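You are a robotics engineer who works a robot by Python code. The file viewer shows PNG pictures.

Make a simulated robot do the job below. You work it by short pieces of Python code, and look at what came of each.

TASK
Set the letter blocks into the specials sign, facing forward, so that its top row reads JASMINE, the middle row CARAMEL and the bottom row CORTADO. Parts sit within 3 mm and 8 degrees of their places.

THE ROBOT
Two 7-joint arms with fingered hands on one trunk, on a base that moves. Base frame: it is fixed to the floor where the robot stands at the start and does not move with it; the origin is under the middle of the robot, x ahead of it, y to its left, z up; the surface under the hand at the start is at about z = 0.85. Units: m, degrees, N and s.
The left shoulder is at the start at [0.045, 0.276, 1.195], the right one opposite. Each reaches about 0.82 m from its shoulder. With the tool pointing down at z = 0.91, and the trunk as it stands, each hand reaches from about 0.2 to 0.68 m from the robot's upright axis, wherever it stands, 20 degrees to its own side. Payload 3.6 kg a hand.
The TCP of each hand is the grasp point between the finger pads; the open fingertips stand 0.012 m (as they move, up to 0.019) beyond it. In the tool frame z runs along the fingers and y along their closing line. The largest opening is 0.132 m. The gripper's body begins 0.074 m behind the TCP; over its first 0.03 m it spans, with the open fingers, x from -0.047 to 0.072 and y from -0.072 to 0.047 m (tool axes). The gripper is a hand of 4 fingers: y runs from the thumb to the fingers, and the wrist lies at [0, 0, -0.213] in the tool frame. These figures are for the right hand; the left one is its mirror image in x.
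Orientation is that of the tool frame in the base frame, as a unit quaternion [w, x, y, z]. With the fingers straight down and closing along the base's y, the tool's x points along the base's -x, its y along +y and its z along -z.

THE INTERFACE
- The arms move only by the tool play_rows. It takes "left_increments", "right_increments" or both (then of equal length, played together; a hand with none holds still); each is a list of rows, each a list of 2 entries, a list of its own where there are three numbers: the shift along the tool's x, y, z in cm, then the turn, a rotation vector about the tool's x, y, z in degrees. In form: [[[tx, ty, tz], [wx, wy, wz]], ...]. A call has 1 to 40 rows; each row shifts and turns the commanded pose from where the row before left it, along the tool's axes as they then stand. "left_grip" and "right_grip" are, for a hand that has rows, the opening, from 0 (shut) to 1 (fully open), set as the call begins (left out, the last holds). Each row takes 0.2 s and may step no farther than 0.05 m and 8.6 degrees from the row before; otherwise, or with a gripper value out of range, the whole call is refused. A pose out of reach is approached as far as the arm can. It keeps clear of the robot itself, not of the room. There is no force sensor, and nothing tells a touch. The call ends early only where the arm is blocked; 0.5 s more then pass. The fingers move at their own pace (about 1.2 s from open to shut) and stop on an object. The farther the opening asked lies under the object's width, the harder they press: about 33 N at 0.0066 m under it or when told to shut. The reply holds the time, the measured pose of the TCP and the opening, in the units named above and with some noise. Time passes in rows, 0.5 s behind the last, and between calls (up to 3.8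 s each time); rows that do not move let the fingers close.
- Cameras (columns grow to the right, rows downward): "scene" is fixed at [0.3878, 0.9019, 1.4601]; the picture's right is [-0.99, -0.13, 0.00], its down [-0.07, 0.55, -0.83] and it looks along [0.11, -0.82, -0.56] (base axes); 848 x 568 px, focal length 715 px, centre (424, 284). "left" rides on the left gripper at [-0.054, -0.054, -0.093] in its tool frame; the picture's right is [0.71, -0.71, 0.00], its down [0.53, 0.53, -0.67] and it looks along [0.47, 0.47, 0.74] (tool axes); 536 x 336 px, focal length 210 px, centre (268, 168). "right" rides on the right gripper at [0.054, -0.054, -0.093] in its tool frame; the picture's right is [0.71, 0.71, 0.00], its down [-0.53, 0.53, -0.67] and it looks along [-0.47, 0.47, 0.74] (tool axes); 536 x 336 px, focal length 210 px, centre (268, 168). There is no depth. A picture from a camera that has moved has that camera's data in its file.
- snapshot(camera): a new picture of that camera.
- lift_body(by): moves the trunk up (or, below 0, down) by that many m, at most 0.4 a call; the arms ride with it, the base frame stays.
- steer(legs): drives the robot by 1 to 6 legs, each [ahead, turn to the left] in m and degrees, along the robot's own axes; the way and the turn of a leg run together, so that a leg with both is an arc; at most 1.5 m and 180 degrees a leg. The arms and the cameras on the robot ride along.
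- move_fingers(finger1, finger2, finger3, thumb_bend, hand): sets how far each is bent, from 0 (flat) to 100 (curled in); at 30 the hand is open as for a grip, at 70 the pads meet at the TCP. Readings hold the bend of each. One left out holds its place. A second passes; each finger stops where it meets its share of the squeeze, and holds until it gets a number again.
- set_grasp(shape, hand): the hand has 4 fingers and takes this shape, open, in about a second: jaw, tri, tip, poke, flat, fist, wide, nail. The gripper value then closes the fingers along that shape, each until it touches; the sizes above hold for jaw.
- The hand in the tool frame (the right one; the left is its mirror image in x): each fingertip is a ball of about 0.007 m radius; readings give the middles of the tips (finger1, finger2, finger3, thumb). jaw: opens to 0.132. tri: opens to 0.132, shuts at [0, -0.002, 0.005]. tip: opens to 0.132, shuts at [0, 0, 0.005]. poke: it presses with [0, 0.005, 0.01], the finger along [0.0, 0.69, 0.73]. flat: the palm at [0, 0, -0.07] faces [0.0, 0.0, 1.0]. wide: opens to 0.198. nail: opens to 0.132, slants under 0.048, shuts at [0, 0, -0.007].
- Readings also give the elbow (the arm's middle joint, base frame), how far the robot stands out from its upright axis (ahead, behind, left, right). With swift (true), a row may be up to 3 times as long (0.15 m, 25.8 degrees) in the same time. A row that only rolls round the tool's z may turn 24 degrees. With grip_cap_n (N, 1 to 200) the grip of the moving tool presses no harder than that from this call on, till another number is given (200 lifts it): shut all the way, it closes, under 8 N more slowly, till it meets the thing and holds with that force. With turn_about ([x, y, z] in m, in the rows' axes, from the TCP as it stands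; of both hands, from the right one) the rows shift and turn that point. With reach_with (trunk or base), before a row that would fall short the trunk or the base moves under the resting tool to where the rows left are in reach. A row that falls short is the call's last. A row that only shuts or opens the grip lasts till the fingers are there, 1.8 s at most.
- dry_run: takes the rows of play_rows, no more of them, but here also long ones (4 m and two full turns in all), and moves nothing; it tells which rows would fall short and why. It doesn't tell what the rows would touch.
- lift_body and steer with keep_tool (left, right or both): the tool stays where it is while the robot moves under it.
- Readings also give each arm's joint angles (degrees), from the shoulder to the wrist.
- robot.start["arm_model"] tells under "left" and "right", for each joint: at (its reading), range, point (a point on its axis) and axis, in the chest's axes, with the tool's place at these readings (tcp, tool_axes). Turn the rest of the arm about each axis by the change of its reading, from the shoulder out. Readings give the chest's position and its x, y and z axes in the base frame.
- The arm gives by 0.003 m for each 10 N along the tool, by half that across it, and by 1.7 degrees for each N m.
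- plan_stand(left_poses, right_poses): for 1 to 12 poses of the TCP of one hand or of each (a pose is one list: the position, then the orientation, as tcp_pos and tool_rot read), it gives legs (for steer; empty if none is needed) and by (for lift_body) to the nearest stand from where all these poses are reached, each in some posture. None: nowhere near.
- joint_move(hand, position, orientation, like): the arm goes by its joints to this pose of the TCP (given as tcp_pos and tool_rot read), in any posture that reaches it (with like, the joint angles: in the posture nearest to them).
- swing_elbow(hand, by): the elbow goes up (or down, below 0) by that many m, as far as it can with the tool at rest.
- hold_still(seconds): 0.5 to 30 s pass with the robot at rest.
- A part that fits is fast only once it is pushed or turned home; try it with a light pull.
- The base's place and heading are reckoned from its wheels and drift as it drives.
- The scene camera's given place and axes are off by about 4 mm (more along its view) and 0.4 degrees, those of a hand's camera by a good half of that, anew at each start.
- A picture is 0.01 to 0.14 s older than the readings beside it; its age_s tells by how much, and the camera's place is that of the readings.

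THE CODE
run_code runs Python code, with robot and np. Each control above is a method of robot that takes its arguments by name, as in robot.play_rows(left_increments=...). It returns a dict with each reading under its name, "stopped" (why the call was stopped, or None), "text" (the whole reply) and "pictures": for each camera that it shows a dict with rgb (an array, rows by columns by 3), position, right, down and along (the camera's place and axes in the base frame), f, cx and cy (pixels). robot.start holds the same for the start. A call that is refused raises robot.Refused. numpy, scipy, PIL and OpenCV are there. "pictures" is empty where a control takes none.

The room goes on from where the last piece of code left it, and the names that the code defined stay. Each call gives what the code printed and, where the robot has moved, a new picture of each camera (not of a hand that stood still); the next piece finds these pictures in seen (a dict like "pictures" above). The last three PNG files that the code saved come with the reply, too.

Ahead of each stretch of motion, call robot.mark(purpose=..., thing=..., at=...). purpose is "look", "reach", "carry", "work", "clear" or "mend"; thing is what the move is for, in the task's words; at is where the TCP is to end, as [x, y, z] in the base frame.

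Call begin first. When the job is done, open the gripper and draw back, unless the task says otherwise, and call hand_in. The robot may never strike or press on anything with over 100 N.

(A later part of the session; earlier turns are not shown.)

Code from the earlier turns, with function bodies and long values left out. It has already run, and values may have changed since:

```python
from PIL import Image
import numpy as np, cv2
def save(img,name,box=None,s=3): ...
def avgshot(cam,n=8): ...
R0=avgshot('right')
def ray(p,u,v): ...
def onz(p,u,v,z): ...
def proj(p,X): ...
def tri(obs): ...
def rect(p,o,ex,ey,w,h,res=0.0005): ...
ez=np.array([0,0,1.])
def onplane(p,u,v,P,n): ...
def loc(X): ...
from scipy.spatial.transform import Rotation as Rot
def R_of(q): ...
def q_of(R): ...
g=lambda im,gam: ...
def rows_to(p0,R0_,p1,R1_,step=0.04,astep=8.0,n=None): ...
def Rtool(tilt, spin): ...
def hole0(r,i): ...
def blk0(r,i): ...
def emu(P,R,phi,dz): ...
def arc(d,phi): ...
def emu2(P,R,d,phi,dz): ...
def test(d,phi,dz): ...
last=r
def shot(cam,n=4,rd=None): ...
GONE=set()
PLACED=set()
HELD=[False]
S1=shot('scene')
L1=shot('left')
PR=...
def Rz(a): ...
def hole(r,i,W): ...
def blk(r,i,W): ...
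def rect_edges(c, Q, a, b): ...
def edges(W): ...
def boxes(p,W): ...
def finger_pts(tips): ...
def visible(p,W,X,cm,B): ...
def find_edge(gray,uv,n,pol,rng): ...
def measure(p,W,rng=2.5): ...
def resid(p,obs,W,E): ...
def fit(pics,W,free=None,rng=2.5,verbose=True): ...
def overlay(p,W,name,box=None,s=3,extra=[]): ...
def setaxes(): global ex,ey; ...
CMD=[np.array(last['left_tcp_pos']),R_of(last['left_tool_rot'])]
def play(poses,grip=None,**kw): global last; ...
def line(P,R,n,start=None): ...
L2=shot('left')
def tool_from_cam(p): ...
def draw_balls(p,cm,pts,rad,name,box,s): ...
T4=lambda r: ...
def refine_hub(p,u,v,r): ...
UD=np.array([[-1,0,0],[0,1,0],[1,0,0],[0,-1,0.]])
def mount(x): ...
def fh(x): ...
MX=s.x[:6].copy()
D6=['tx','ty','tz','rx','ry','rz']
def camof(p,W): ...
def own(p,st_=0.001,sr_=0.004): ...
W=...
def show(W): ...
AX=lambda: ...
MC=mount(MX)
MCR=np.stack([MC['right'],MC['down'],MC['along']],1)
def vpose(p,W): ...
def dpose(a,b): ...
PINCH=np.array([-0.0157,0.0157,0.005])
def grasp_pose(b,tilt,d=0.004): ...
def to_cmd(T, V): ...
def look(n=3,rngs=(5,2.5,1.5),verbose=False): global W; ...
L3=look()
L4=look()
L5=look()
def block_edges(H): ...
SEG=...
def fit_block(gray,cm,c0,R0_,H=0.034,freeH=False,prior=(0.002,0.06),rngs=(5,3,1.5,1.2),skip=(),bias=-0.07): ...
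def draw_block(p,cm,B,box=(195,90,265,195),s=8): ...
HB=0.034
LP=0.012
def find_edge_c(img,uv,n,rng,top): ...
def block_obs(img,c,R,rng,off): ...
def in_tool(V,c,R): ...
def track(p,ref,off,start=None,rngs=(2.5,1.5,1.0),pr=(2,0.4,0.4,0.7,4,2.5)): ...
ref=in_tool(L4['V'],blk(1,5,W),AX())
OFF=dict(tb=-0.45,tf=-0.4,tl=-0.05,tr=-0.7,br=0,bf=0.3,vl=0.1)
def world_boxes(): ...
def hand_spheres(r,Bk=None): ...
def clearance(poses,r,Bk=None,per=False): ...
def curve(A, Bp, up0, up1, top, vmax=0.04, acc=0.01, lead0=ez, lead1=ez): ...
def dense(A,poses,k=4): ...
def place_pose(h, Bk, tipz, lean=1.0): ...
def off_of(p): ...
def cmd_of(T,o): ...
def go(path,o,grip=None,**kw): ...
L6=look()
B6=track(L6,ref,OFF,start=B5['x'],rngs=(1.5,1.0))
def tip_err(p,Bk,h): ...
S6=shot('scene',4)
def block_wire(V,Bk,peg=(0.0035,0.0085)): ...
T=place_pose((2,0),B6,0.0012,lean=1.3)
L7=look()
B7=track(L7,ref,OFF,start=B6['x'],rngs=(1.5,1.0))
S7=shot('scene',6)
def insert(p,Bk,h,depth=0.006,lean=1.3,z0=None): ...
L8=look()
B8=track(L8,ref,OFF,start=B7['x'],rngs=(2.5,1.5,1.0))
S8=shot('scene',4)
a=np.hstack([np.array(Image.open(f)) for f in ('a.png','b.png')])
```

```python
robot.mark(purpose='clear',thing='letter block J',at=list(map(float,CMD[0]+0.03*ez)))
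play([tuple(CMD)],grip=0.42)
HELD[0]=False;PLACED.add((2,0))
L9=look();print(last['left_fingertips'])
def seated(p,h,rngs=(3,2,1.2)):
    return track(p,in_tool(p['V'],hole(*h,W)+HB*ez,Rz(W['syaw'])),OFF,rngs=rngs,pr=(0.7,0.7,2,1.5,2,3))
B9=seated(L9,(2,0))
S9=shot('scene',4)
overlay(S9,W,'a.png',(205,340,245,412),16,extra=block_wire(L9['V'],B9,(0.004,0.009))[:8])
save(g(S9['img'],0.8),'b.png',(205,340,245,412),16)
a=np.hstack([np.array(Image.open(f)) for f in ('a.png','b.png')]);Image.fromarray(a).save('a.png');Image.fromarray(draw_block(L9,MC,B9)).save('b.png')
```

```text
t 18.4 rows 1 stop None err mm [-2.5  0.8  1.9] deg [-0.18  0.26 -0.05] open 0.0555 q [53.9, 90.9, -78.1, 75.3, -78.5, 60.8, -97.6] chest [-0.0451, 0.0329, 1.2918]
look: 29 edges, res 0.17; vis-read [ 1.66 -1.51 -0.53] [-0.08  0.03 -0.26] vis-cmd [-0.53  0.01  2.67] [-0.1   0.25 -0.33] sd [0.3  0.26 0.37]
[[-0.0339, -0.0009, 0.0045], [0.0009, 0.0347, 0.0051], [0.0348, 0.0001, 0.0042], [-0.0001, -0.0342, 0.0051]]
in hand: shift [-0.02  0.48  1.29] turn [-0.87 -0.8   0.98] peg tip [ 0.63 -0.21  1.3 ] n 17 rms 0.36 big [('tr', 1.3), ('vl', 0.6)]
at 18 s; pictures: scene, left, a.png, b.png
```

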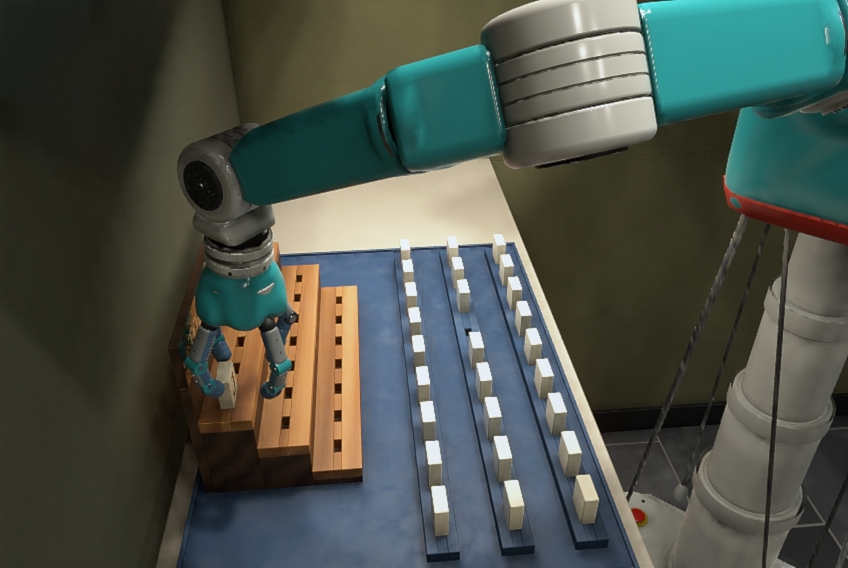

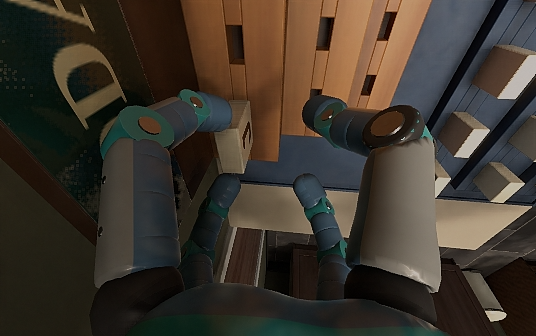

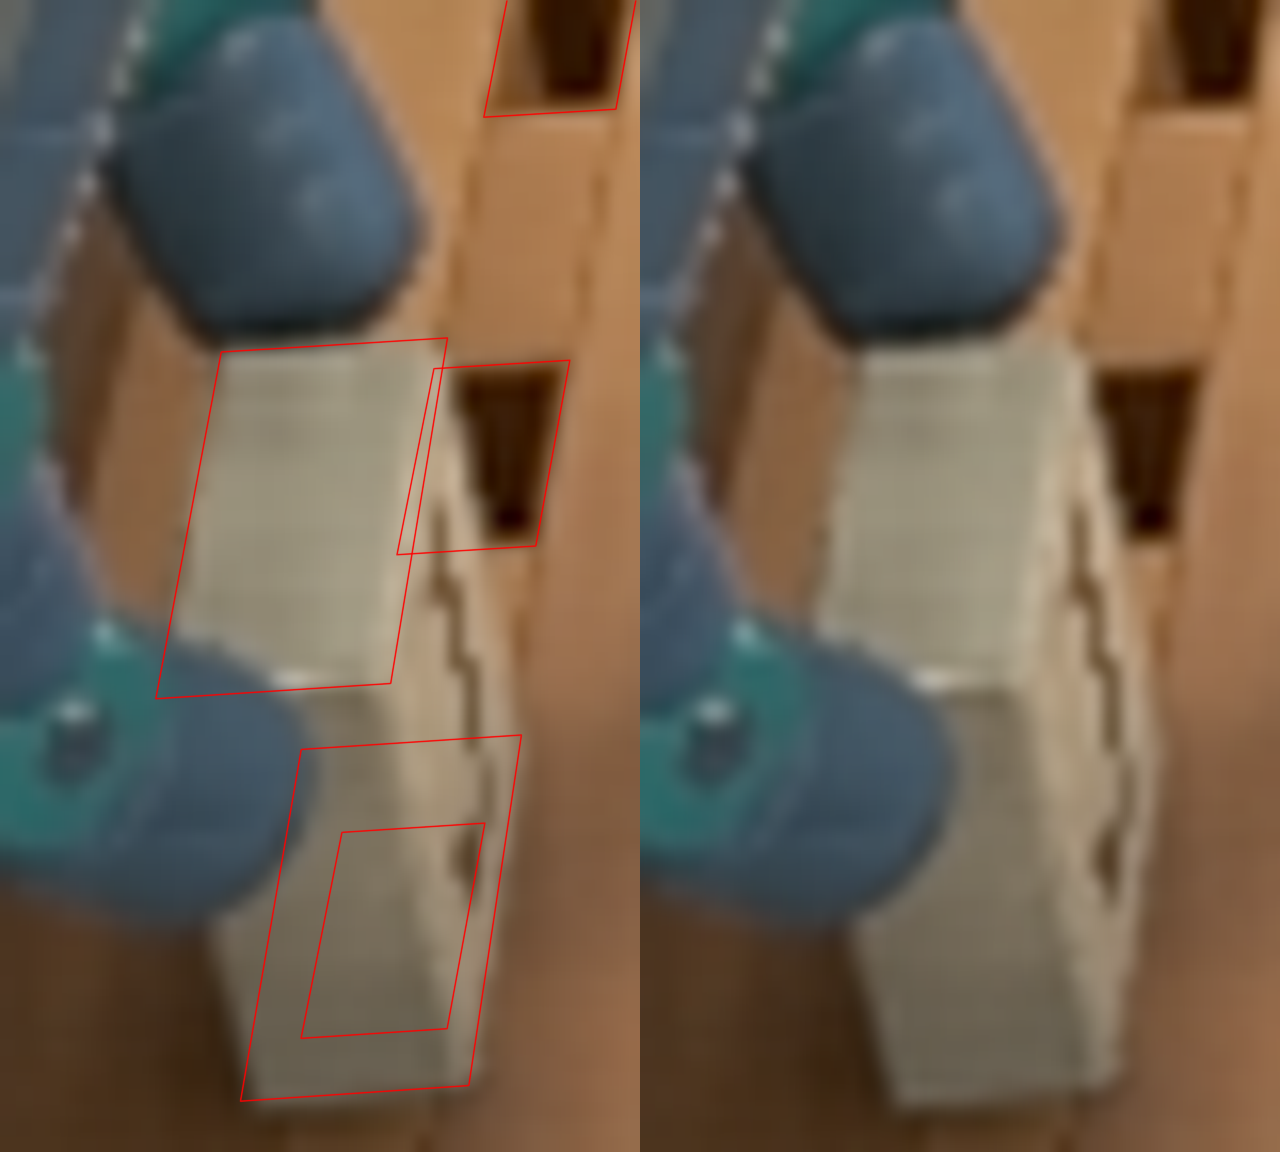

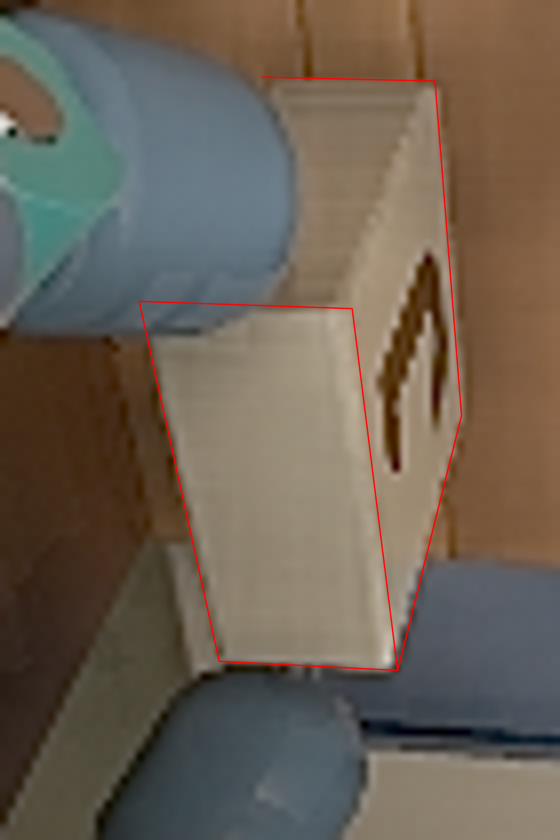

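```python
HB=0.035;LP=0.010;BE=block_edges(HB);PR['bh']=(HB,1e-5);W['bh']=HB
OFF=dict(tb=-0.4,tf=-0.4,tl=-0.05,tr=-0.6,br=-0.2,bf=0.1,vl=0.1)
SEG['tr']=[(.08,.3)]
PR['sm']=(0.034,0.001);PR['sf']=(0.026,0.0005);W['sf']=0.026;PR['rh']=(0.035,0.001);W['rh']=0.035
def edges(W):
    E={};Q=Rz(W['syaw']);Qr=Rz(W['ryaw']);x,y=Q[:,0],Q[:,1]
    for r in range(3):
        for i in range(7):
            c=hole(r,i,W)
            for k,e in enumerate(rect_edges(c,Q,W['hw']/2,W['hl']/2)): E['h',r,i,k]=e
            if r==0:
                for k in (0,1): E['f',r,i,k]=(c-x*W['sf']+y*(k-.5)*0.023,y*0.012,-x)
        for i,sg in ((0,1),(6,-1)):
            for k in (0,1): E['e',r,i,k]=(hole(r,i,W)+y*sg*W['sm']+x*(k-.5)*0.028,x*0.012,y*sg)
        for i in range(9):
            c=blk(r,i,W)
            for k,e in enumerate(rect_edges(c,Qr,W['bt']/2,W['bw']/2)): E['b',r,i,k]=e
            for k,e in enumerate(rect_edges(c-ez*W['rh'],Qr,W['hw']/2,W['hl']/2)): E['r',r,i,k]=e
    return E
def measure(p,W,rng=2.5):
    cm=camof(p,W);B=boxes(p,W);E=edges(W);obs=[];H,Wd=p['gray'].shape
    keys=[k for k in E if not((k[0]=='b' and (k[1:3] in p['gone'] or k[1:3]==p.get('skip'))) or (k[0]=='h' and k[1:3] in p['placed']) or (k[0]=='r' and k[1:3] not in p['gone']))]
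    ts=np.linspace(-.6,.6,7)
    X=np.array([E[k][0]+t*E[k][1] for k in keys for t in ts])
    q=dict(p)
    if p['cam']=='left': q['tcp'],q['R']=vpose(p,W)
    ok=visible(q,W,X,cm,B).reshape(-1,7);UV=proj(cm,X).reshape(-1,7,2)
    for k,o,uv in zip(keys,ok,UV):
        if not o.all() or uv.min()<4 or uv[:,0].max()>Wd-4 or uv[:,1].max()>H-4: continue
        m,hv,out=E[k];d=uv[-1]-uv[0];ln=np.linalg.norm(d)
        if ln<1.5: continue
        n=np.array([-d[1],d[0]])/ln
        if (proj(cm,m+out*0.001)-uv[3])@n<0: n=-n
        if k[0] in 'fe':
            if p['cam']!='left' or (out@(cm['position']-m))>0 and k[0]=='e': continue
            f=find_edge(p['img'][...,0]-p['img'][...,2]*0.7,uv,n,-1,rng);pol=-1
            if f is None or f[1]<15: continue
        else:
            pol=-1 if k[0]=='b' else 1
            f=find_edge(p['gray'],uv,n,pol,rng)
            if f is None or f[1]<8: continue
        obs.append((k,uv[3]+n*f[0],n,pol,ln,f[1]))
    return obs
_boxes=boxes
def boxes(p,W):
    q=dict(p);q['held']=False;B=_boxes(q,W)
    if p['held'] and p['cam']=='left':
        t,R=vpose(p,W);Rb=R@(Rtool(p.get('tilt',10.5),45).T@AX())
        B.append((t+R@PINCH+Rb@[-0.001,0,-0.016],Rb,np.array([0.0095,0.018,0.023])))
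    return B
L4['skip']=(1,5)
ALL=[S1,R0,L1,L2,L3,L5,L6,L7,L8]
GL=['sx','sy','sz','syaw','hw','hl','sm','sf','rx','ry','rz','ryaw','rh','leftbias','scenebias','rightbias']+['scene'+k for k in D6]
def refit(pics):
    global W
    for rng in (1.5,): W=fit(pics,W,free=GL+[k for p in pics for k in p.get('keys',[])],rng=rng)
    setaxes();print(', '.join('%s %.2f(%.2f)'%(k,*(np.array([W[k],W['_sd'].get(k,0)])*(57.3 if 'yaw' in k else 1 if 'bias' in k else 1000))) for k in GL[:14]))
refit(ALL)
for p in (L2,L3,L5,L6,L7,L8):
    p['V']=vpose(p,W)
    if 'cmd' in p: print(*dpose(p['V'],p['cmd']))
for p in (L6,L7,L8):
    B=track(p,ref,OFF,start=B6['x'],rngs=(1.5,1.0));tip_err(p,B,(2,0))
W=fit([L9],W,free=L9['keys'],rng=1.5);L9['V']=vpose(L9,W);seated(L9,(2,0))
o=measure(L8,W,1.5);print([(a[0],round(float(r),1)) for a,r in zip(o,resid(L8,o,W,edges(W)))])
```

```text
[('scene', 192, np.float64(0.14)), ('right', 124, np.float64(0.14)), ('left', 129, np.float64(0.15)), ('left', 40, np.float64(0.23)), ('left', 24, np.float64(0.15)), ('left', 62, np.float64(0.17)), ('left', 36, np.float64(0.1)), ('left', 35, np.float64(0.16)), ('left', 34, np.float64(0.17))]
sx 551.26(0.46), sy 379.08(0.32), sz 884.17(0.34), syaw 13.25(0.07), hw 9.18(0.07), hl 19.18(0.06), sm 33.62(0.27), sf 26.05(0.07), rx 429.63(0.52), ry 455.20(0.29), rz 908.80(0.34), ryaw 13.27(0.07), rh 35.25(0.80), leftbias -0.08(0.02)
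[-1.38  1.04  2.72] [-0.09  0.17 -0.32]
[-1.75  1.1   2.48] [-0.16  0.02  0.05]
[-0.69 -0.03  1.43] [-0.17  0.03 -0.17]
[-1.49 -0.08  2.26] [ 0.01 -0.13  0.02]
[-1.61  0.3   2.46] [-0.08  0.2  -0.25]
in hand: shift [-2.44 -0.4  -0.42] turn [ 0.66 -2.98  0.42] peg tip [-0.11  0.12 -0.35] n 16 rms 0.29 big [('tf', -0.7), ('bf', 0.7)]
peg tip rel. hole [ 1.42 -1.34  5.63] angles [ 1.13 -1.4   0.3 ]
in hand: shift [-2.52 -0.4  -0.39] turn [ 0.75 -3.12  0.4 ] peg tip [-0.07  0.2  -0.32] n 16 rms 0.25 big [('tf', -0.7)]
peg tip rel. hole [-0.57  0.87  3.12] angles [ 1.3  -1.68  0.3 ]
in hand: shift [-2.4  -0.12 -0.33] turn [ 0.33 -3.45 -0.72] peg tip [ 0.31  0.12 -0.25] n 15 rms 0.28 big [('tf', -0.5), ('tf', -0.8)]
peg tip rel. hole [ 0.07  0.59 -4.95] angles [-0.11 -1.33 -1.33]
[('left', 30, np.float64(0.14))]
in hand: shift [0.09 0.63 0.01] turn [-0.4  -0.79  0.98] peg tip [0.72 0.32 0.02] n 16 rms 0.21 big [('tf', -0.5), ('vl', 0.5)]
[(('h', 0, 0, 0), -0.1), (('h', 0, 0, 1), -0.1), (('h', 0, 0, 2), -0.2), (('h', 0, 0, 3), -0.2), (('f', 0, 0, 0), 0.1), (('f', 0, 0, 1), 0.2), (('h', 0, 1, 0), -0.2), (('h', 0, 1, 1), -0.1), (('h', 0, 1, 2), -0.0), (('h', 0, 1, 3), -0.3), (('f', 0, 1, 1), 0.1), (('b', 0, 0, 0), 0.2), (('b', 0, 0, 1), 0.1), (('b', 0, 0, 2), 0.0), (('b', 0, 0, 3), 0.1), (('b', 0, 1, 0), 0.1), (('b', 0, 1, 1), -0.0), (('b', 0, 1, 2), -0.1), (('b', 0, 1, 3), 0.2), (('b', 0, 2, 0), 0.1), (('b', 0, 2, 2), 0.2), (('h', 1, 0, 3), -0.1), (('h', 1, 1, 0), -0.2), (('h', 1, 1, 1), -0.2), (('h', 1, 1, 2), 0.0), (('h', 1, 1, 3), 0.2), (('b', 1, 0, 0), -0.2), (('b', 1, 0, 1), -0.1), (('b', 1, 0, 2), -0.0), (('b', 1, 0, 3), -0.0), (('h', 2, 1, 0), 0.0), (('h', 2, 1, 1), -0.0), (('h', 2, 1, 2), 0.2), (('h', 2, 1, 3), 0.2)]
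at 18 s; pictures: none, as the robot has not moved
```

```python
for p in (L4,):
    W=fit([p],W,free=p['keys'],rng=1.5,verbose=False);p['V']=vpose(p,W)
LOOKS=[L3,L4,L5,L6,L7,L8,L9];CUR=[L9]
def off_at(P):
    X=np.array([p['V'][0] for p in LOOKS]);w=1/(((X-P)**2).sum(1)+0.04**2)**2;w/=w.sum()
    O=[off_of(p) for p in LOOKS]
    return sum(a*o[0] for a,o in zip(w,O)),Rot.from_rotvec(sum(a*Rot.from_matrix(o[1]).as_rotvec() for a,o in zip(w,O))).as_matrix()
def look(n=3,rngs=(5,2.5,1.5),skip=None,keep=True):
    global W
    p=shot('left',n);p['skip']=skip;p['tilt']=TILT[0]+2.5;ks=own(p,0.0015,0.004)
    # start from the commanded pose plus the known offset
    o=off_at(CMD[0]);t,R=CMD[0]+o[0],o[1]@CMD[1];A=np.stack([p['right'],p['down'],p['along']],1);U,_,Vt=np.linalg.svd(A);A=U@Vt
    d=np.r_[A.T@(t+R@MC['position']-p['position']),Rot.from_matrix(A.T@R@MCR).as_rotvec()]-MX
    if np.linalg.norm(d[:3])<0.005:
        for k,v in zip(ks,d): W[k]=0.6*v;PR[k]=(0.6*v,PR[k][1])
    for rng in rngs: W=fit([p],W,free=ks,rng=rng,verbose=False)
    p['V']=vpose(p,W);p['cmd']=(CMD[0].copy(),CMD[1].copy())
    o=measure(p,W,1.5);rs=resid(p,o,W,edges(W));p['nobs']=len(o);p['res']=1.48*np.median(abs(rs))
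    print('  look: %d edges, res %.2f; vis-cmd'%(len(o),p['res']),*dpose(p['V'],CMD),'sd',np.round([W['_sd'][k]*1000 for k in ks[:3]],2))
    if keep: LOOKS.append(p)
    CUR[0]=p;return p
def go_far(path,grip=None):
    o0=off_of(CUR[0]);o1=off_at(path[-1][0]);out=[];P0=CUR[0]['V'][0];L=np.linalg.norm((path[-1][0]-P0)[:2])
    for T in path:
        w=np.clip(np.linalg.norm((T[0]-P0)[:2])/L,0,1)
        out.append(cmd_of(T,(o0[0]*(1-w)+o1[0]*w,o0[1]@Rot.from_rotvec(Rot.from_matrix(o0[1].T@o1[1]).as_rotvec()*w).as_matrix())))
    rows=[];p,R=CMD
    for P,Rn in out: rows+=rows_to(p,R,P,Rn,n=1);p,R=P,Rn
    tx=robot.dry_run(left_increments=rows)['text'].split('\n')[0]
    if 'every row' not in tx: raise RuntimeError(tx)
    return play(out,grip)
TILT=[8];DG=0.0033;J={}
fl=lambda v:[float(x) for x in v]
def plan(A,T,up0,up1,r,Bk,need):
    for top in np.arange(max(A[0][2]+up0,T[0][2]+up1),1.2,0.004):
        path=curve(A,T,up0,up1,top);D=dense(A,path,3)
        far=[q for q in D if min(np.linalg.norm((q[0]-A[0])[:2]),np.linalg.norm((q[0]-T[0])[:2]))>0.012]
        cl=[c for c in clearance(far,r,Bk)]
        m=min([c for c in cl if c[2]!='board']);mb=min([c for c in clearance(D,r,Bk) if c[2]=='board']+[(9,)])
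        if m[0]>=need and mb[0]>0.002: break
    else: raise RuntimeError('no path %s %s'%(m,mb))
    print('  path %d rows, clear %.0f mm (%s,%s), board %.0f'%(len(path),m[0]*1000,m[1],m[2],mb[0]*1000));return path
def approach(L,b,h,tilt):
    J.clear();J.update(L=L,b=b,h=h);TILT[0]=tilt
    T=grasp_pose(b,tilt,DG);H=(T[0]+0.016*ez,T[1])
    path=plan(CUR[0]['V'],H,0.0,0.002,0.0383,None,0.009)
    robot.mark(purpose='reach',thing='letter block '+L,at=fl(T[0]))
    go_far(path,0.485);J['hover']=look()
def letter(p,c,Q,s=0.0002):
    return rect(camof(p,W),c-Q[:,0]*0.007+Q[:,1]*0.018+ez*0.002,-Q[:,1],-ez,0.036,0.039,s)
def descend():
    T=grasp_pose(J['b'],TILT[0],DG)
    go([(T[0]+z*ez,T[1]) for z in (0.010,0.003,0)],off_of(CUR[0]))
    p=J['pre']=look();B=track(p,in_tool(p['V'],blk(*J['b'],W),Rz(W['ryaw'])),OFF,pr=(0.5,0.5,0.2,0.2,0.2,1.5))
    J['B0']=B;J['blk']=(p['V'][0]+p['V'][1]@B['c'],p['V'][1]@B['R'])
    T=(T[0]+(J['blk'][0]-blk(*J['b'],W)),T[1]);J['T']=T;e=dpose(T,p['V']);print('  to grasp pose',*e);return e[0]
def rise(grip=None):
    p0,R=CMD;rows=[(p0,R)] if grip else []
    robot.mark(purpose='clear',thing='letter block '+J.get('L','J'),at=fl(p0+0.02*ez))
    play(rows+[(p0+z*ez,R) for z in (0.004,0.012,0.02)],grip)
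rise();p=look();seated(p,(2,0))
approach('A',(0,0),(2,1),8)
overlay(CUR[0],W,'a.png',None,2);Image.fromarray(g(letter(CUR[0],blk(0,0,W),AX()),0.7)).save('b.png')
```

```text
t 19.5 rows 3 stop None err mm [-2.2  0.7  1.4] deg [-0.14  0.11 -0.04] open 0.0554 q [55.3, 92.4, -77.2, 76.2, -78.5, 63.2, -97.5] chest [-0.0451, 0.0328, 1.2918]
  look: 36 edges, res 0.14; vis-cmd [-1.21  0.16  2.2 ] [-0.06  0.18 -0.24] sd [0.28 0.28 0.33]
in hand: shift [-0.84 -0.37  0.7 ] turn [ 1.5  -2.65 -1.49] peg tip [1.26 0.78 0.77] n 15 rms 0.47 big [('tb', -1.0), ('tf', -0.5), ('bf', 1.2), ('vl', -0.6)]
  path 12 rows, clear 20 mm (f0,s20), board 7
t 22.1 rows 12 stop None err mm [-1.1  1.7  0.9] deg [-0.06 -0.05 -0.05] open 0.0637 q [32.0, 112.5, -91.6, 119.2, -114.3, 26.0, -59.5] chest [-0.0452, 0.033, 1.2918]
  look: 6 edges, res 0.04; vis-cmd [0.1  2.99 1.2 ] [-0.09 -0.09 -0.2 ] sd [0.42 0.45 0.25]
at 22 s; pictures: scene, left, a.png, b.png
```

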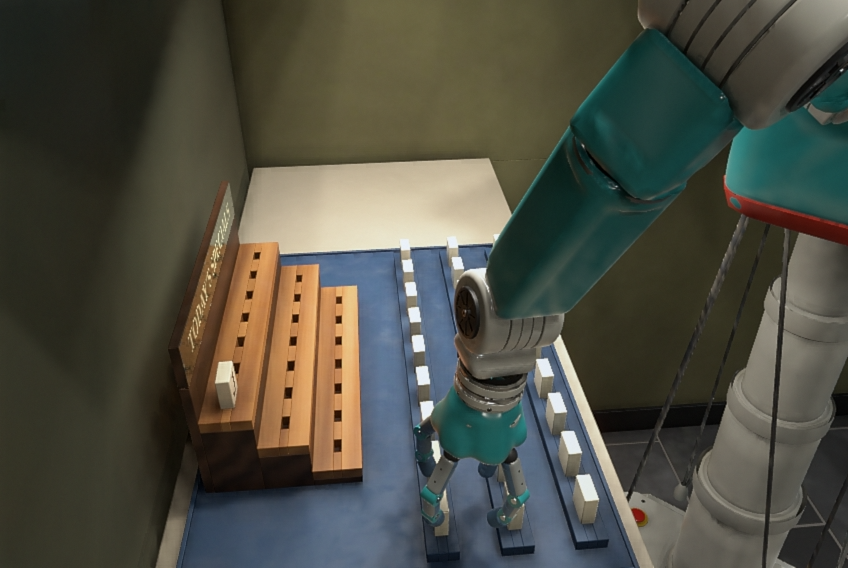

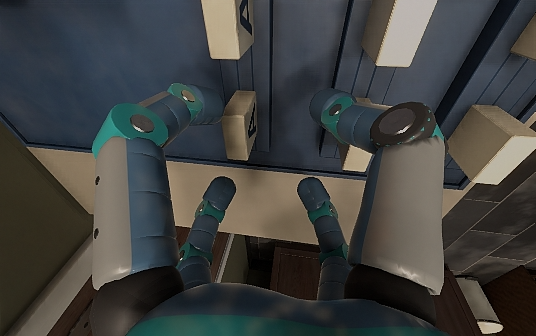

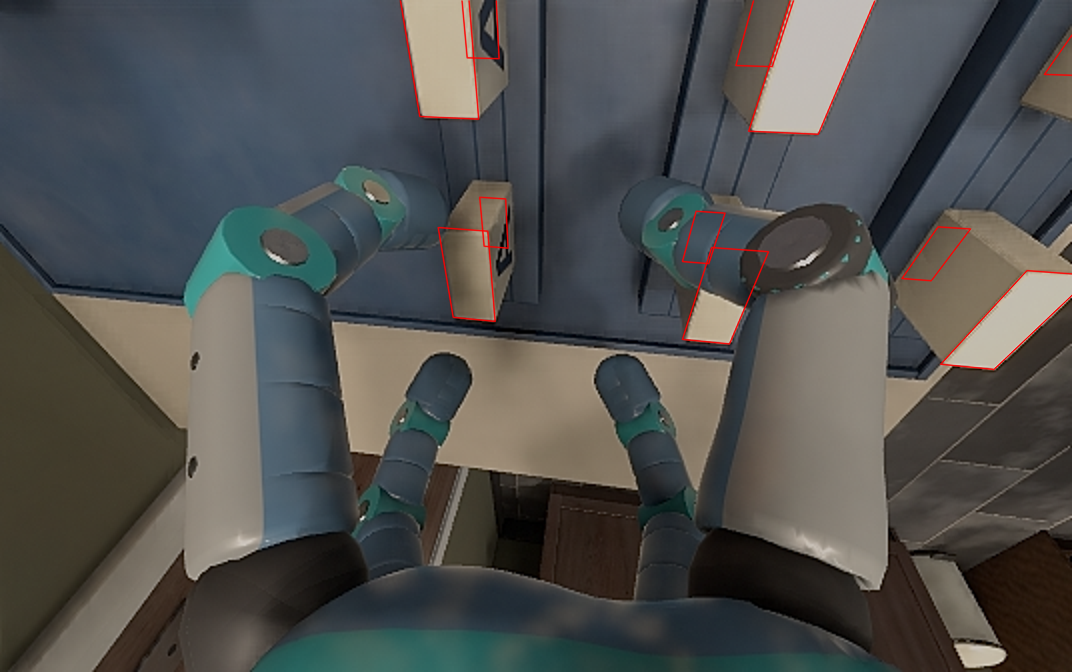

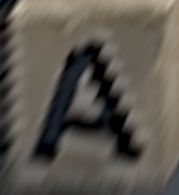

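```python
def finger_pts(tips):
    out=[]
    for u,t in zip(UD,tips):
        r=np.hypot(t[0],t[1]);f=(r-0.0303)/(0.073-0.0303)
        Jn=[(0.035,-0.078),(0.0513+f*0.008,-0.036-f*0.004),(0.0431+f*0.026,-0.0086-f*0.0046),(r+0.001,0.004)]
        for a,b in zip(Jn[:-1],Jn[1:]):
            out+=[u*(a[0]+s*(b[0]-a[0]))+[0,0,a[1]+s*(b[1]-a[1])] for s in np.linspace(0,1,8)]
    return np.array(out)
def visible(p,W,X,cm,B):
    C=cm['position'];D=X-C;ok=np.ones(len(X),bool)
    for c,Q,h in B:
        o=(C-c)@Q;d=D@Q;d=np.where(abs(d)<1e-9,1e-9,d)
        t1=(-h-o)/d;t2=(h-o)/d
        tn=np.minimum(t1,t2).max(1);tf=np.maximum(t1,t2).min(1)
        ok&=~((tn<tf)&(tn<0.999)&(tf>0))
    Dn=D/np.linalg.norm(D,axis=1)[:,None]
    if p['cam']!='scene':
        F=p['tcp']+finger_pts(p['tips'])@p['R'].T-C
        al=Dn@F.T;dist=np.sqrt(np.maximum((F**2).sum(1)[None]-al**2,0))
        ok&=~((dist<0.0108)&(al>0)&(al<np.linalg.norm(D,axis=1)[:,None]+0.008)).any(1)
        ok&=proj(cm,X)[:,1]<270
    return ok&(D@cm['along']>0.02)
_edges=edges
def edges(W):
    E={}
    for k,(m,hv,o) in _edges(W).items():
        if k[0]=='b' and k[3]<2:
            for j in (-1,0,1): E[k+(j,)]=(m+hv*j*0.6,hv*0.42,o)
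        else: E[k]=(m,hv,o)
    return E
def relook(p):
    global W
    for rng in (2,1.5): W=fit([p],W,free=p['keys'],rng=rng)
    p['V']=vpose(p,W);print(*dpose(p['V'],p['cmd']),np.round([W['_sd'][k]*1000 for k in p['keys'][:3]],2))
relook(CUR[0])
e=descend()
overlay(CUR[0],W,'a.png',None,2);Image.fromarray(draw_block(CUR[0],MC,J['B0'])).save('b.png')
```

```text
[('left', 21, np.float64(0.32))]
[('left', 22, np.float64(0.3))]
[0.32 2.94 1.38] [-0.15 -0.14 -0.24] [0.19 0.26 0.17]
t 23.0 rows 3 stop None err mm [-1.4  2.1  1.4] deg [ 0.01  0.16 -0.12] open 0.0637 q [31.3, 110.0, -91.8, 117.9, -116.5, 26.0, -57.1] chest [-0.0453, 0.033, 1.2918]
  look: 20 edges, res 0.34; vis-cmd [0.09 2.73 3.13] [-0.08  0.07 -0.27] sd [0.21 0.23 0.16]
in hand: shift [0.22 0.29 0.01] turn [ 0.12 -0.15 -0.07] peg tip [0.34 0.38 0.01] n 14 rms 0.38 big [('tf', -0.6), ('tf', -1.1), ('tr', -0.5)]
  to grasp pose [ 0.46  0.49 -1.74] [-0.07 -0.2   0.03]
at 23 s; pictures: scene, left, a.png, b.png
```

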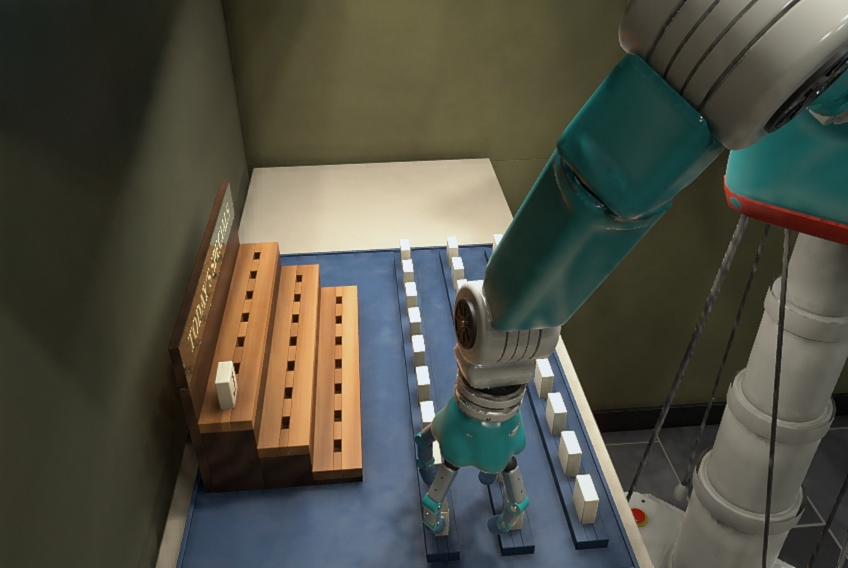

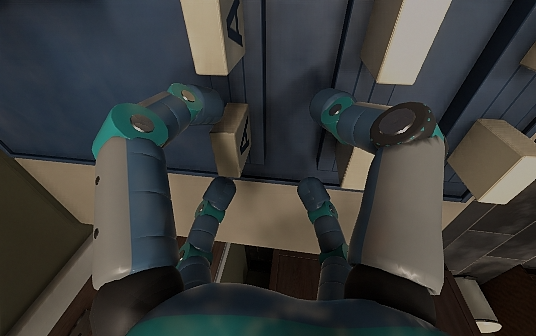

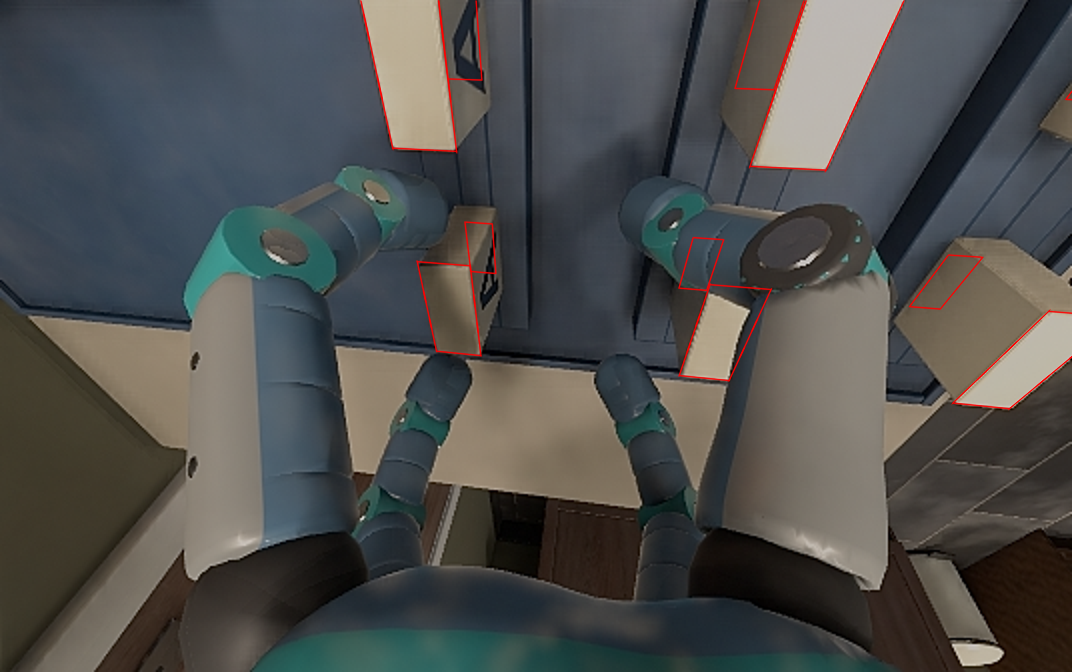

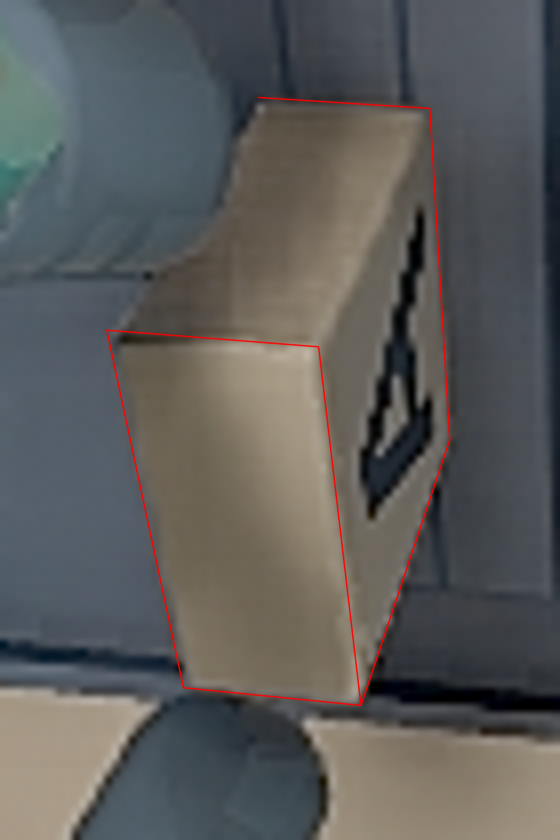

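```python
PR['bw']=(0.0316,0.0005);PR['bt']=(0.0136,0.0005);GL[13:13]=['bw','bt']
ALL+= [J['hover'],J['pre']]
refit(ALL);print(W['bw'],W['bt'],W['leftbias'])
for p in LOOKS: 
    if p not in [] : W=fit([p],W,free=p['keys'],rng=1.5,verbose=False);p['V']=vpose(p,W)
def assess():
    p=CUR[0];J['pre']=p;T=grasp_pose(J['b'],TILT[0],DG)
    B=track(p,in_tool(p['V'],blk(*J['b'],W),Rz(W['ryaw'])),OFF,pr=(0.4,0.4,0.1,0.1,0.1,1.0))
    J['B0']=B;J['blk']=(p['V'][0]+p['V'][1]@B['c'],p['V'][1]@B['R'])
    J['T']=(T[0]+(J['blk'][0]-blk(*J['b'],W)),T[1]);e=dpose(J['T'],p['V']);print('  to grasp pose',*e);return e[0]
def descend():
    T=grasp_pose(J['b'],TILT[0],DG)
    go([(T[0]+z*ez,T[1]) for z in (0.009,0.002,-0.0011)],off_of(CUR[0]));look();return assess()
def close(e):
    if abs(e[1])>0.7 or abs(e[2])>0.9 or abs(e[0])>1.5:
        go([J['T']],off_of(CUR[0]));look();e=assess()
    play([tuple(CMD)],grip=0.345)
    p=J['shut']=look(skip=J['b']);J['ref']=in_tool(p['V'],*J['blk'])
    J['B1']=track(p,J['ref'],OFF,start=np.array([-1.6,0,0,0,-2,0.]))
    print('  tips',np.round(np.linalg.norm(np.array(last['left_fingertips'])[:,:2],axis=1)*1000,1),'depth of pinch',np.round(J['B1']['R'].T@(PINCH-J['B1']['c'])*1000,1))
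e=assess();close(e)
Image.fromarray(np.hstack([draw_block(J['pre'],MC,J['B0']),draw_block(J['shut'],MC,J['B1'])])).save('b.png')
```

```text
[('scene', 300, np.float64(0.14)), ('right', 214, np.float64(0.16)), ('left', 204, np.float64(0.16)), ('left', 73, np.float64(0.22)), ('left', 53, np.float64(0.17)), ('left', 107, np.float64(0.18)), ('left', 46, np.float64(0.12)), ('left', 45, np.float64(0.11)), ('left', 44, np.float64(0.13)), ('left', 22, np.float64(0.36)), ('left', 20, np.float64(0.37))]
sx 551.31(0.40), sy 378.99(0.30), sz 883.96(0.28), syaw 13.30(0.06), hw 9.36(0.07), hl 19.35(0.07), sm 33.90(0.27), sf 25.94(0.07), rx 429.58(0.45), ry 455.08(0.28), rz 908.53(0.27), ryaw 13.30(0.06), rh 35.61(0.79), bw 31.70(0.08)
0.03170287737923967 0.013686762512840987 -0.1584328579949456
in hand: shift [0.2 0.3 0. ] turn [ 0.03 -0.05 -0.17] peg tip [0.24 0.33 0.  ] n 14 rms 0.42 big [('tf', -0.6), ('tf', -1.1), ('tr', -0.8)]
  to grasp pose [ 0.47  0.59 -1.75] [-0.22 -0.2   0.04]
t 23.5 rows 1 stop None err mm [-0.1  0.3  1.2] deg [ 0.22 -0.15 -0.42] open 0.0637 q [31.1, 109.7, -91.8, 117.9, -118.5, 25.8, -55.3] chest [-0.0452, 0.033, 1.2918]
  look: 21 edges, res 0.17; vis-cmd [0.18 1.51 2.75] [ 0.12 -0.13 -0.26] sd [0.17 0.21 0.14]
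in hand: shift [ 0.13  0.12 -0.01] turn [ 0.02 -0.05 -0.23] peg tip [ 0.17  0.13 -0.01] n 15 rms 0.49 big [('tb', 0.8), ('tf', -1.3), ('tr', -0.9)]
  to grasp pose [-0.27  0.83  0.1 ] [-0.06  0.2   0.02]
t 24.8 rows 1 stop None err mm [-0.1  0.4  1.3] deg [ 0.22 -0.15 -0.42] open 0.0433 q [31.1, 109.7, -91.8, 117.9, -118.5, 25.8, -55.3] chest [-0.0453, 0.0329, 1.2918]
  look: 15 edges, res 0.17; vis-cmd [-0.03  1.6   2.82] [ 0.11 -0.11 -0.22] sd [0.21 0.24 0.18]
in hand: shift [-1.31 -0.5  -0.2 ] turn [ 0.23 -1.96  0.63] peg tip [ 0.23 -0.31 -0.17] n 15 rms 0.30 big [('tf', -0.9)]
  tips [29.9 29.3 18.2 23.6] depth of pinch [ 1.3 -0.3 -3.1]
at 25 s; pictures: scene, left, b.png
```

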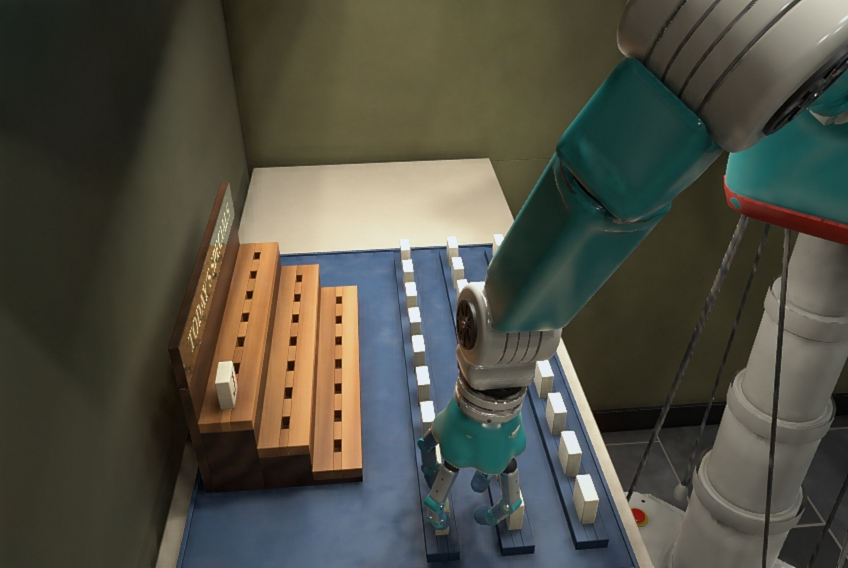

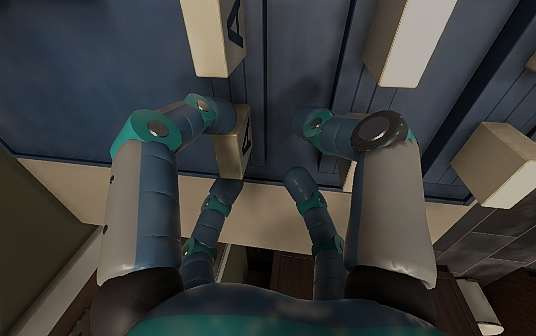

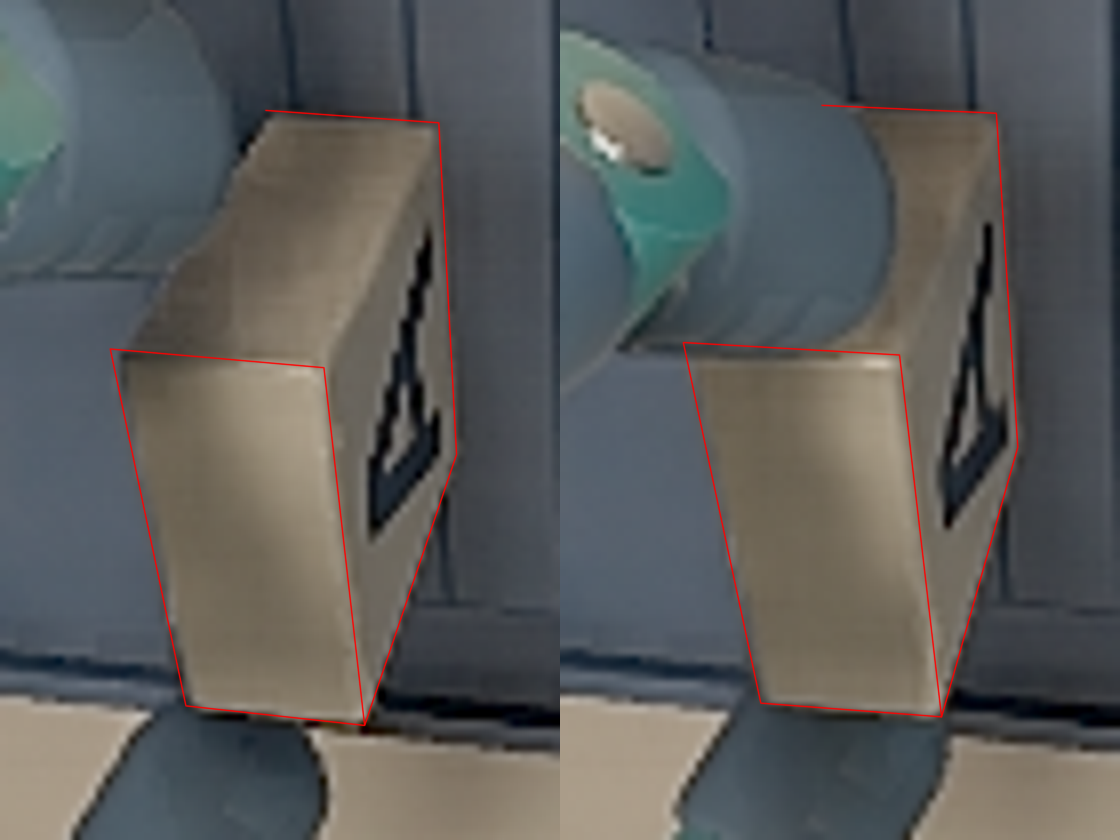

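```python
def carry(tipz=0.0055):
    Bk=J['B1'];GONE.add(J['b']);HELD[0]=True
    x=Bk['x']+[-0.6,0,0,0,-0.8,0];c0,R0_=J['ref'];Bp=dict(c=c0+R0_@x[:3]*1e-3,R=R0_@Rot.from_rotvec(np.radians([0,x[4],0])).as_matrix())
    T=place_pose(J['h'],Bp,tipz,1.3)
    path=plan(CUR[0]['V'],T,0.013,0.004,0.030,Bp,0.008)
    robot.mark(purpose='carry',thing='letter block '+J['L'],at=fl(T[0]-(tipz+0.0045)*ez))
    go_far(path);return aim(x)
def aim(x=None,rngs=(2.0,1.5,1.0)):
    p=look();J['B2']=track(p,J['ref'],OFF,start=J['B2']['x'] if x is None else x,rngs=rngs,pr=(2.5,0.4,0.3,0.4,4,1.5))
    return tip_err(p,J['B2'],J['h'])
def scene_crop(h,Bk,name='a.png'):
    S=shot('scene',3);u,v=proj(camof(S,W),hole(*h,W));box=(int(u-26),int(v-52),int(u+22),int(v+16))
    overlay(S,W,name,box,10,extra=block_wire(CUR[0]['V'],Bk,(0.004,0.009)));a=np.array(Image.open(name))
    b=np.array(Image.fromarray(g(S['img'],0.8)).crop(box).resize((480,680),Image.BICUBIC))
    c=np.array(Image.fromarray(draw_block(CUR[0],MC,Bk)).resize((453,680)))
    Image.fromarray(np.hstack([a,b,c])).save(name)
e=carry();scene_crop(J['h'],J['B2']);print(last['left_fingertips'])
```

```text
path 14 rows, clear 9 mm (blk,s20), board 7
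t 28.0 rows 14 stop None err mm [-2.2  1.   3.2] deg [ 0.13 -0.14  0.06] open 0.045 q [55.9, 86.8, -73.9, 76.6, -84.9, 65.8, -89.5] chest [-0.0452, 0.0329, 1.2917]
  look: 58 edges, res 0.10; vis-cmd [-0.57  0.34  2.56] [ 0.23 -0.06 -0.02] sd [0.18 0.19 0.22]
in hand: shift [-2.05 -0.76 -0.43] turn [-0.35 -4.72 -0.32] peg tip [ 1.65 -1.04 -0.28] n 16 rms 0.22 big [('tf', -0.7)]
peg tip rel. hole [ 2.21 -0.01  5.78] angles [-0.06 -3.36 -0.21]
[[-0.0299, -0.0004, 0.0049], [0.0002, 0.03, 0.006], [0.0289, -0.0007, 0.0052], [-0.0006, -0.0286, 0.0046]]
at 28 s; pictures: scene, left, a.png
```

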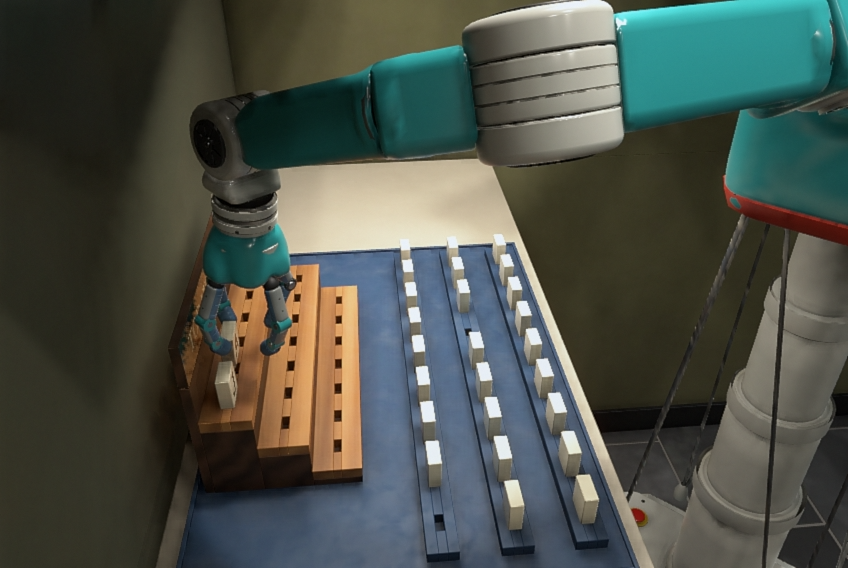

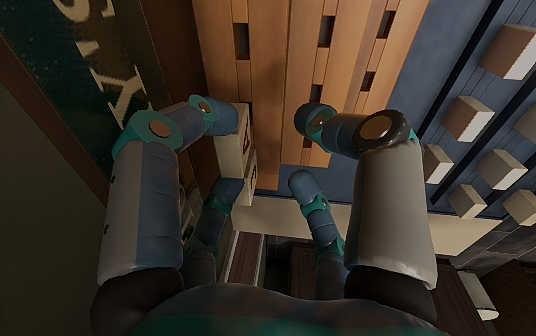

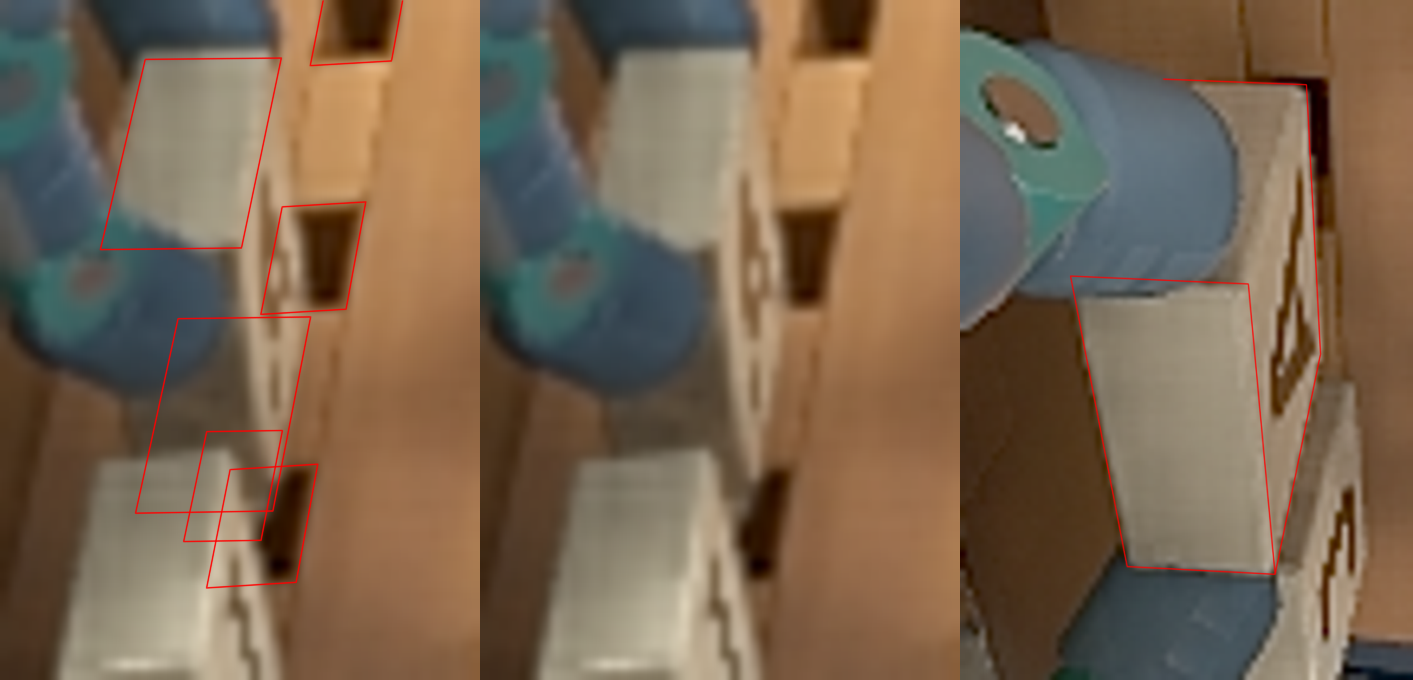

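```python
def lower(z=0.0012):
    T=place_pose(J['h'],J['B2'],z,1.3)
    go([(T[0]+0.0012*ez,T[1]),T],off_of(CUR[0]));return aim()
def push(depth=0.0047):
    T=place_pose(J['h'],J['B2'],0,1.3);p=CUR[0]
    e=(p['V'][0]+p['V'][1]@(J['B2']['c']+J['B2']['R']@[0,0,-HB-LP])-hole(*J['h'],W))[2]
    zs=[0.0008,-0.002,-depth] if e<0.0035 else [0.0028,0.0006,-0.002,-depth]
    go([(T[0]+z*ez,T[1]) for z in zs],off_of(p));return aim(rngs=(3,1.5,1.0))
e=lower()
if abs(e[0])<1 and abs(e[1])<1: e=push()
scene_crop(J['h'],J['B2'])
```

```text
t 28.9 rows 2 stop None err mm [-2.1  0.3  1.2] deg [-0.2  -0.08 -0.12] open 0.0454 q [55.7, 85.5, -73.7, 74.0, -82.9, 67.2, -91.8] chest [-0.0452, 0.0329, 1.2917]
  look: 59 edges, res 0.13; vis-cmd [-0.84 -0.    2.19] [-0.12 -0.06 -0.26] sd [0.19 0.17 0.24]
in hand: shift [-2.04 -0.39 -0.28] turn [ 0.2  -3.93  0.1 ] peg tip [ 1.05 -0.23 -0.17] n 16 rms 0.41 big [('tf', -0.5), ('tf', -1.1), ('tr', -0.9), ('br', 0.5)]
peg tip rel. hole [-0.88  0.1   0.97] angles [ 0.21 -0.51  0.16]
t 29.9 rows 3 stop None err mm [-0.2 -1.5  2. ] deg [-0.02 -0.06  0.04] open 0.0449 q [55.2, 85.3, -73.9, 74.2, -83.6, 65.9, -91.2] chest [-0.0451, 0.0329, 1.2917]
  look: 55 edges, res 0.14; vis-cmd [ 0.22 -0.35  2.16] [ 0.09  0.04 -0.04] sd [0.18 0.17 0.22]
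in hand: shift [-2.06 -0.58 -0.41] turn [ 0.35 -3.91 -0.12] peg tip [ 1.01 -0.31 -0.3 ] n 16 rms 0.29 big [('tf', -0.6), ('tf', -0.7)]
peg tip rel. hole [ 0.95 -0.18 -4.89] angles [ 0.35 -1.18 -0.  ]
at 30 s; pictures: scene, left, a.png
```

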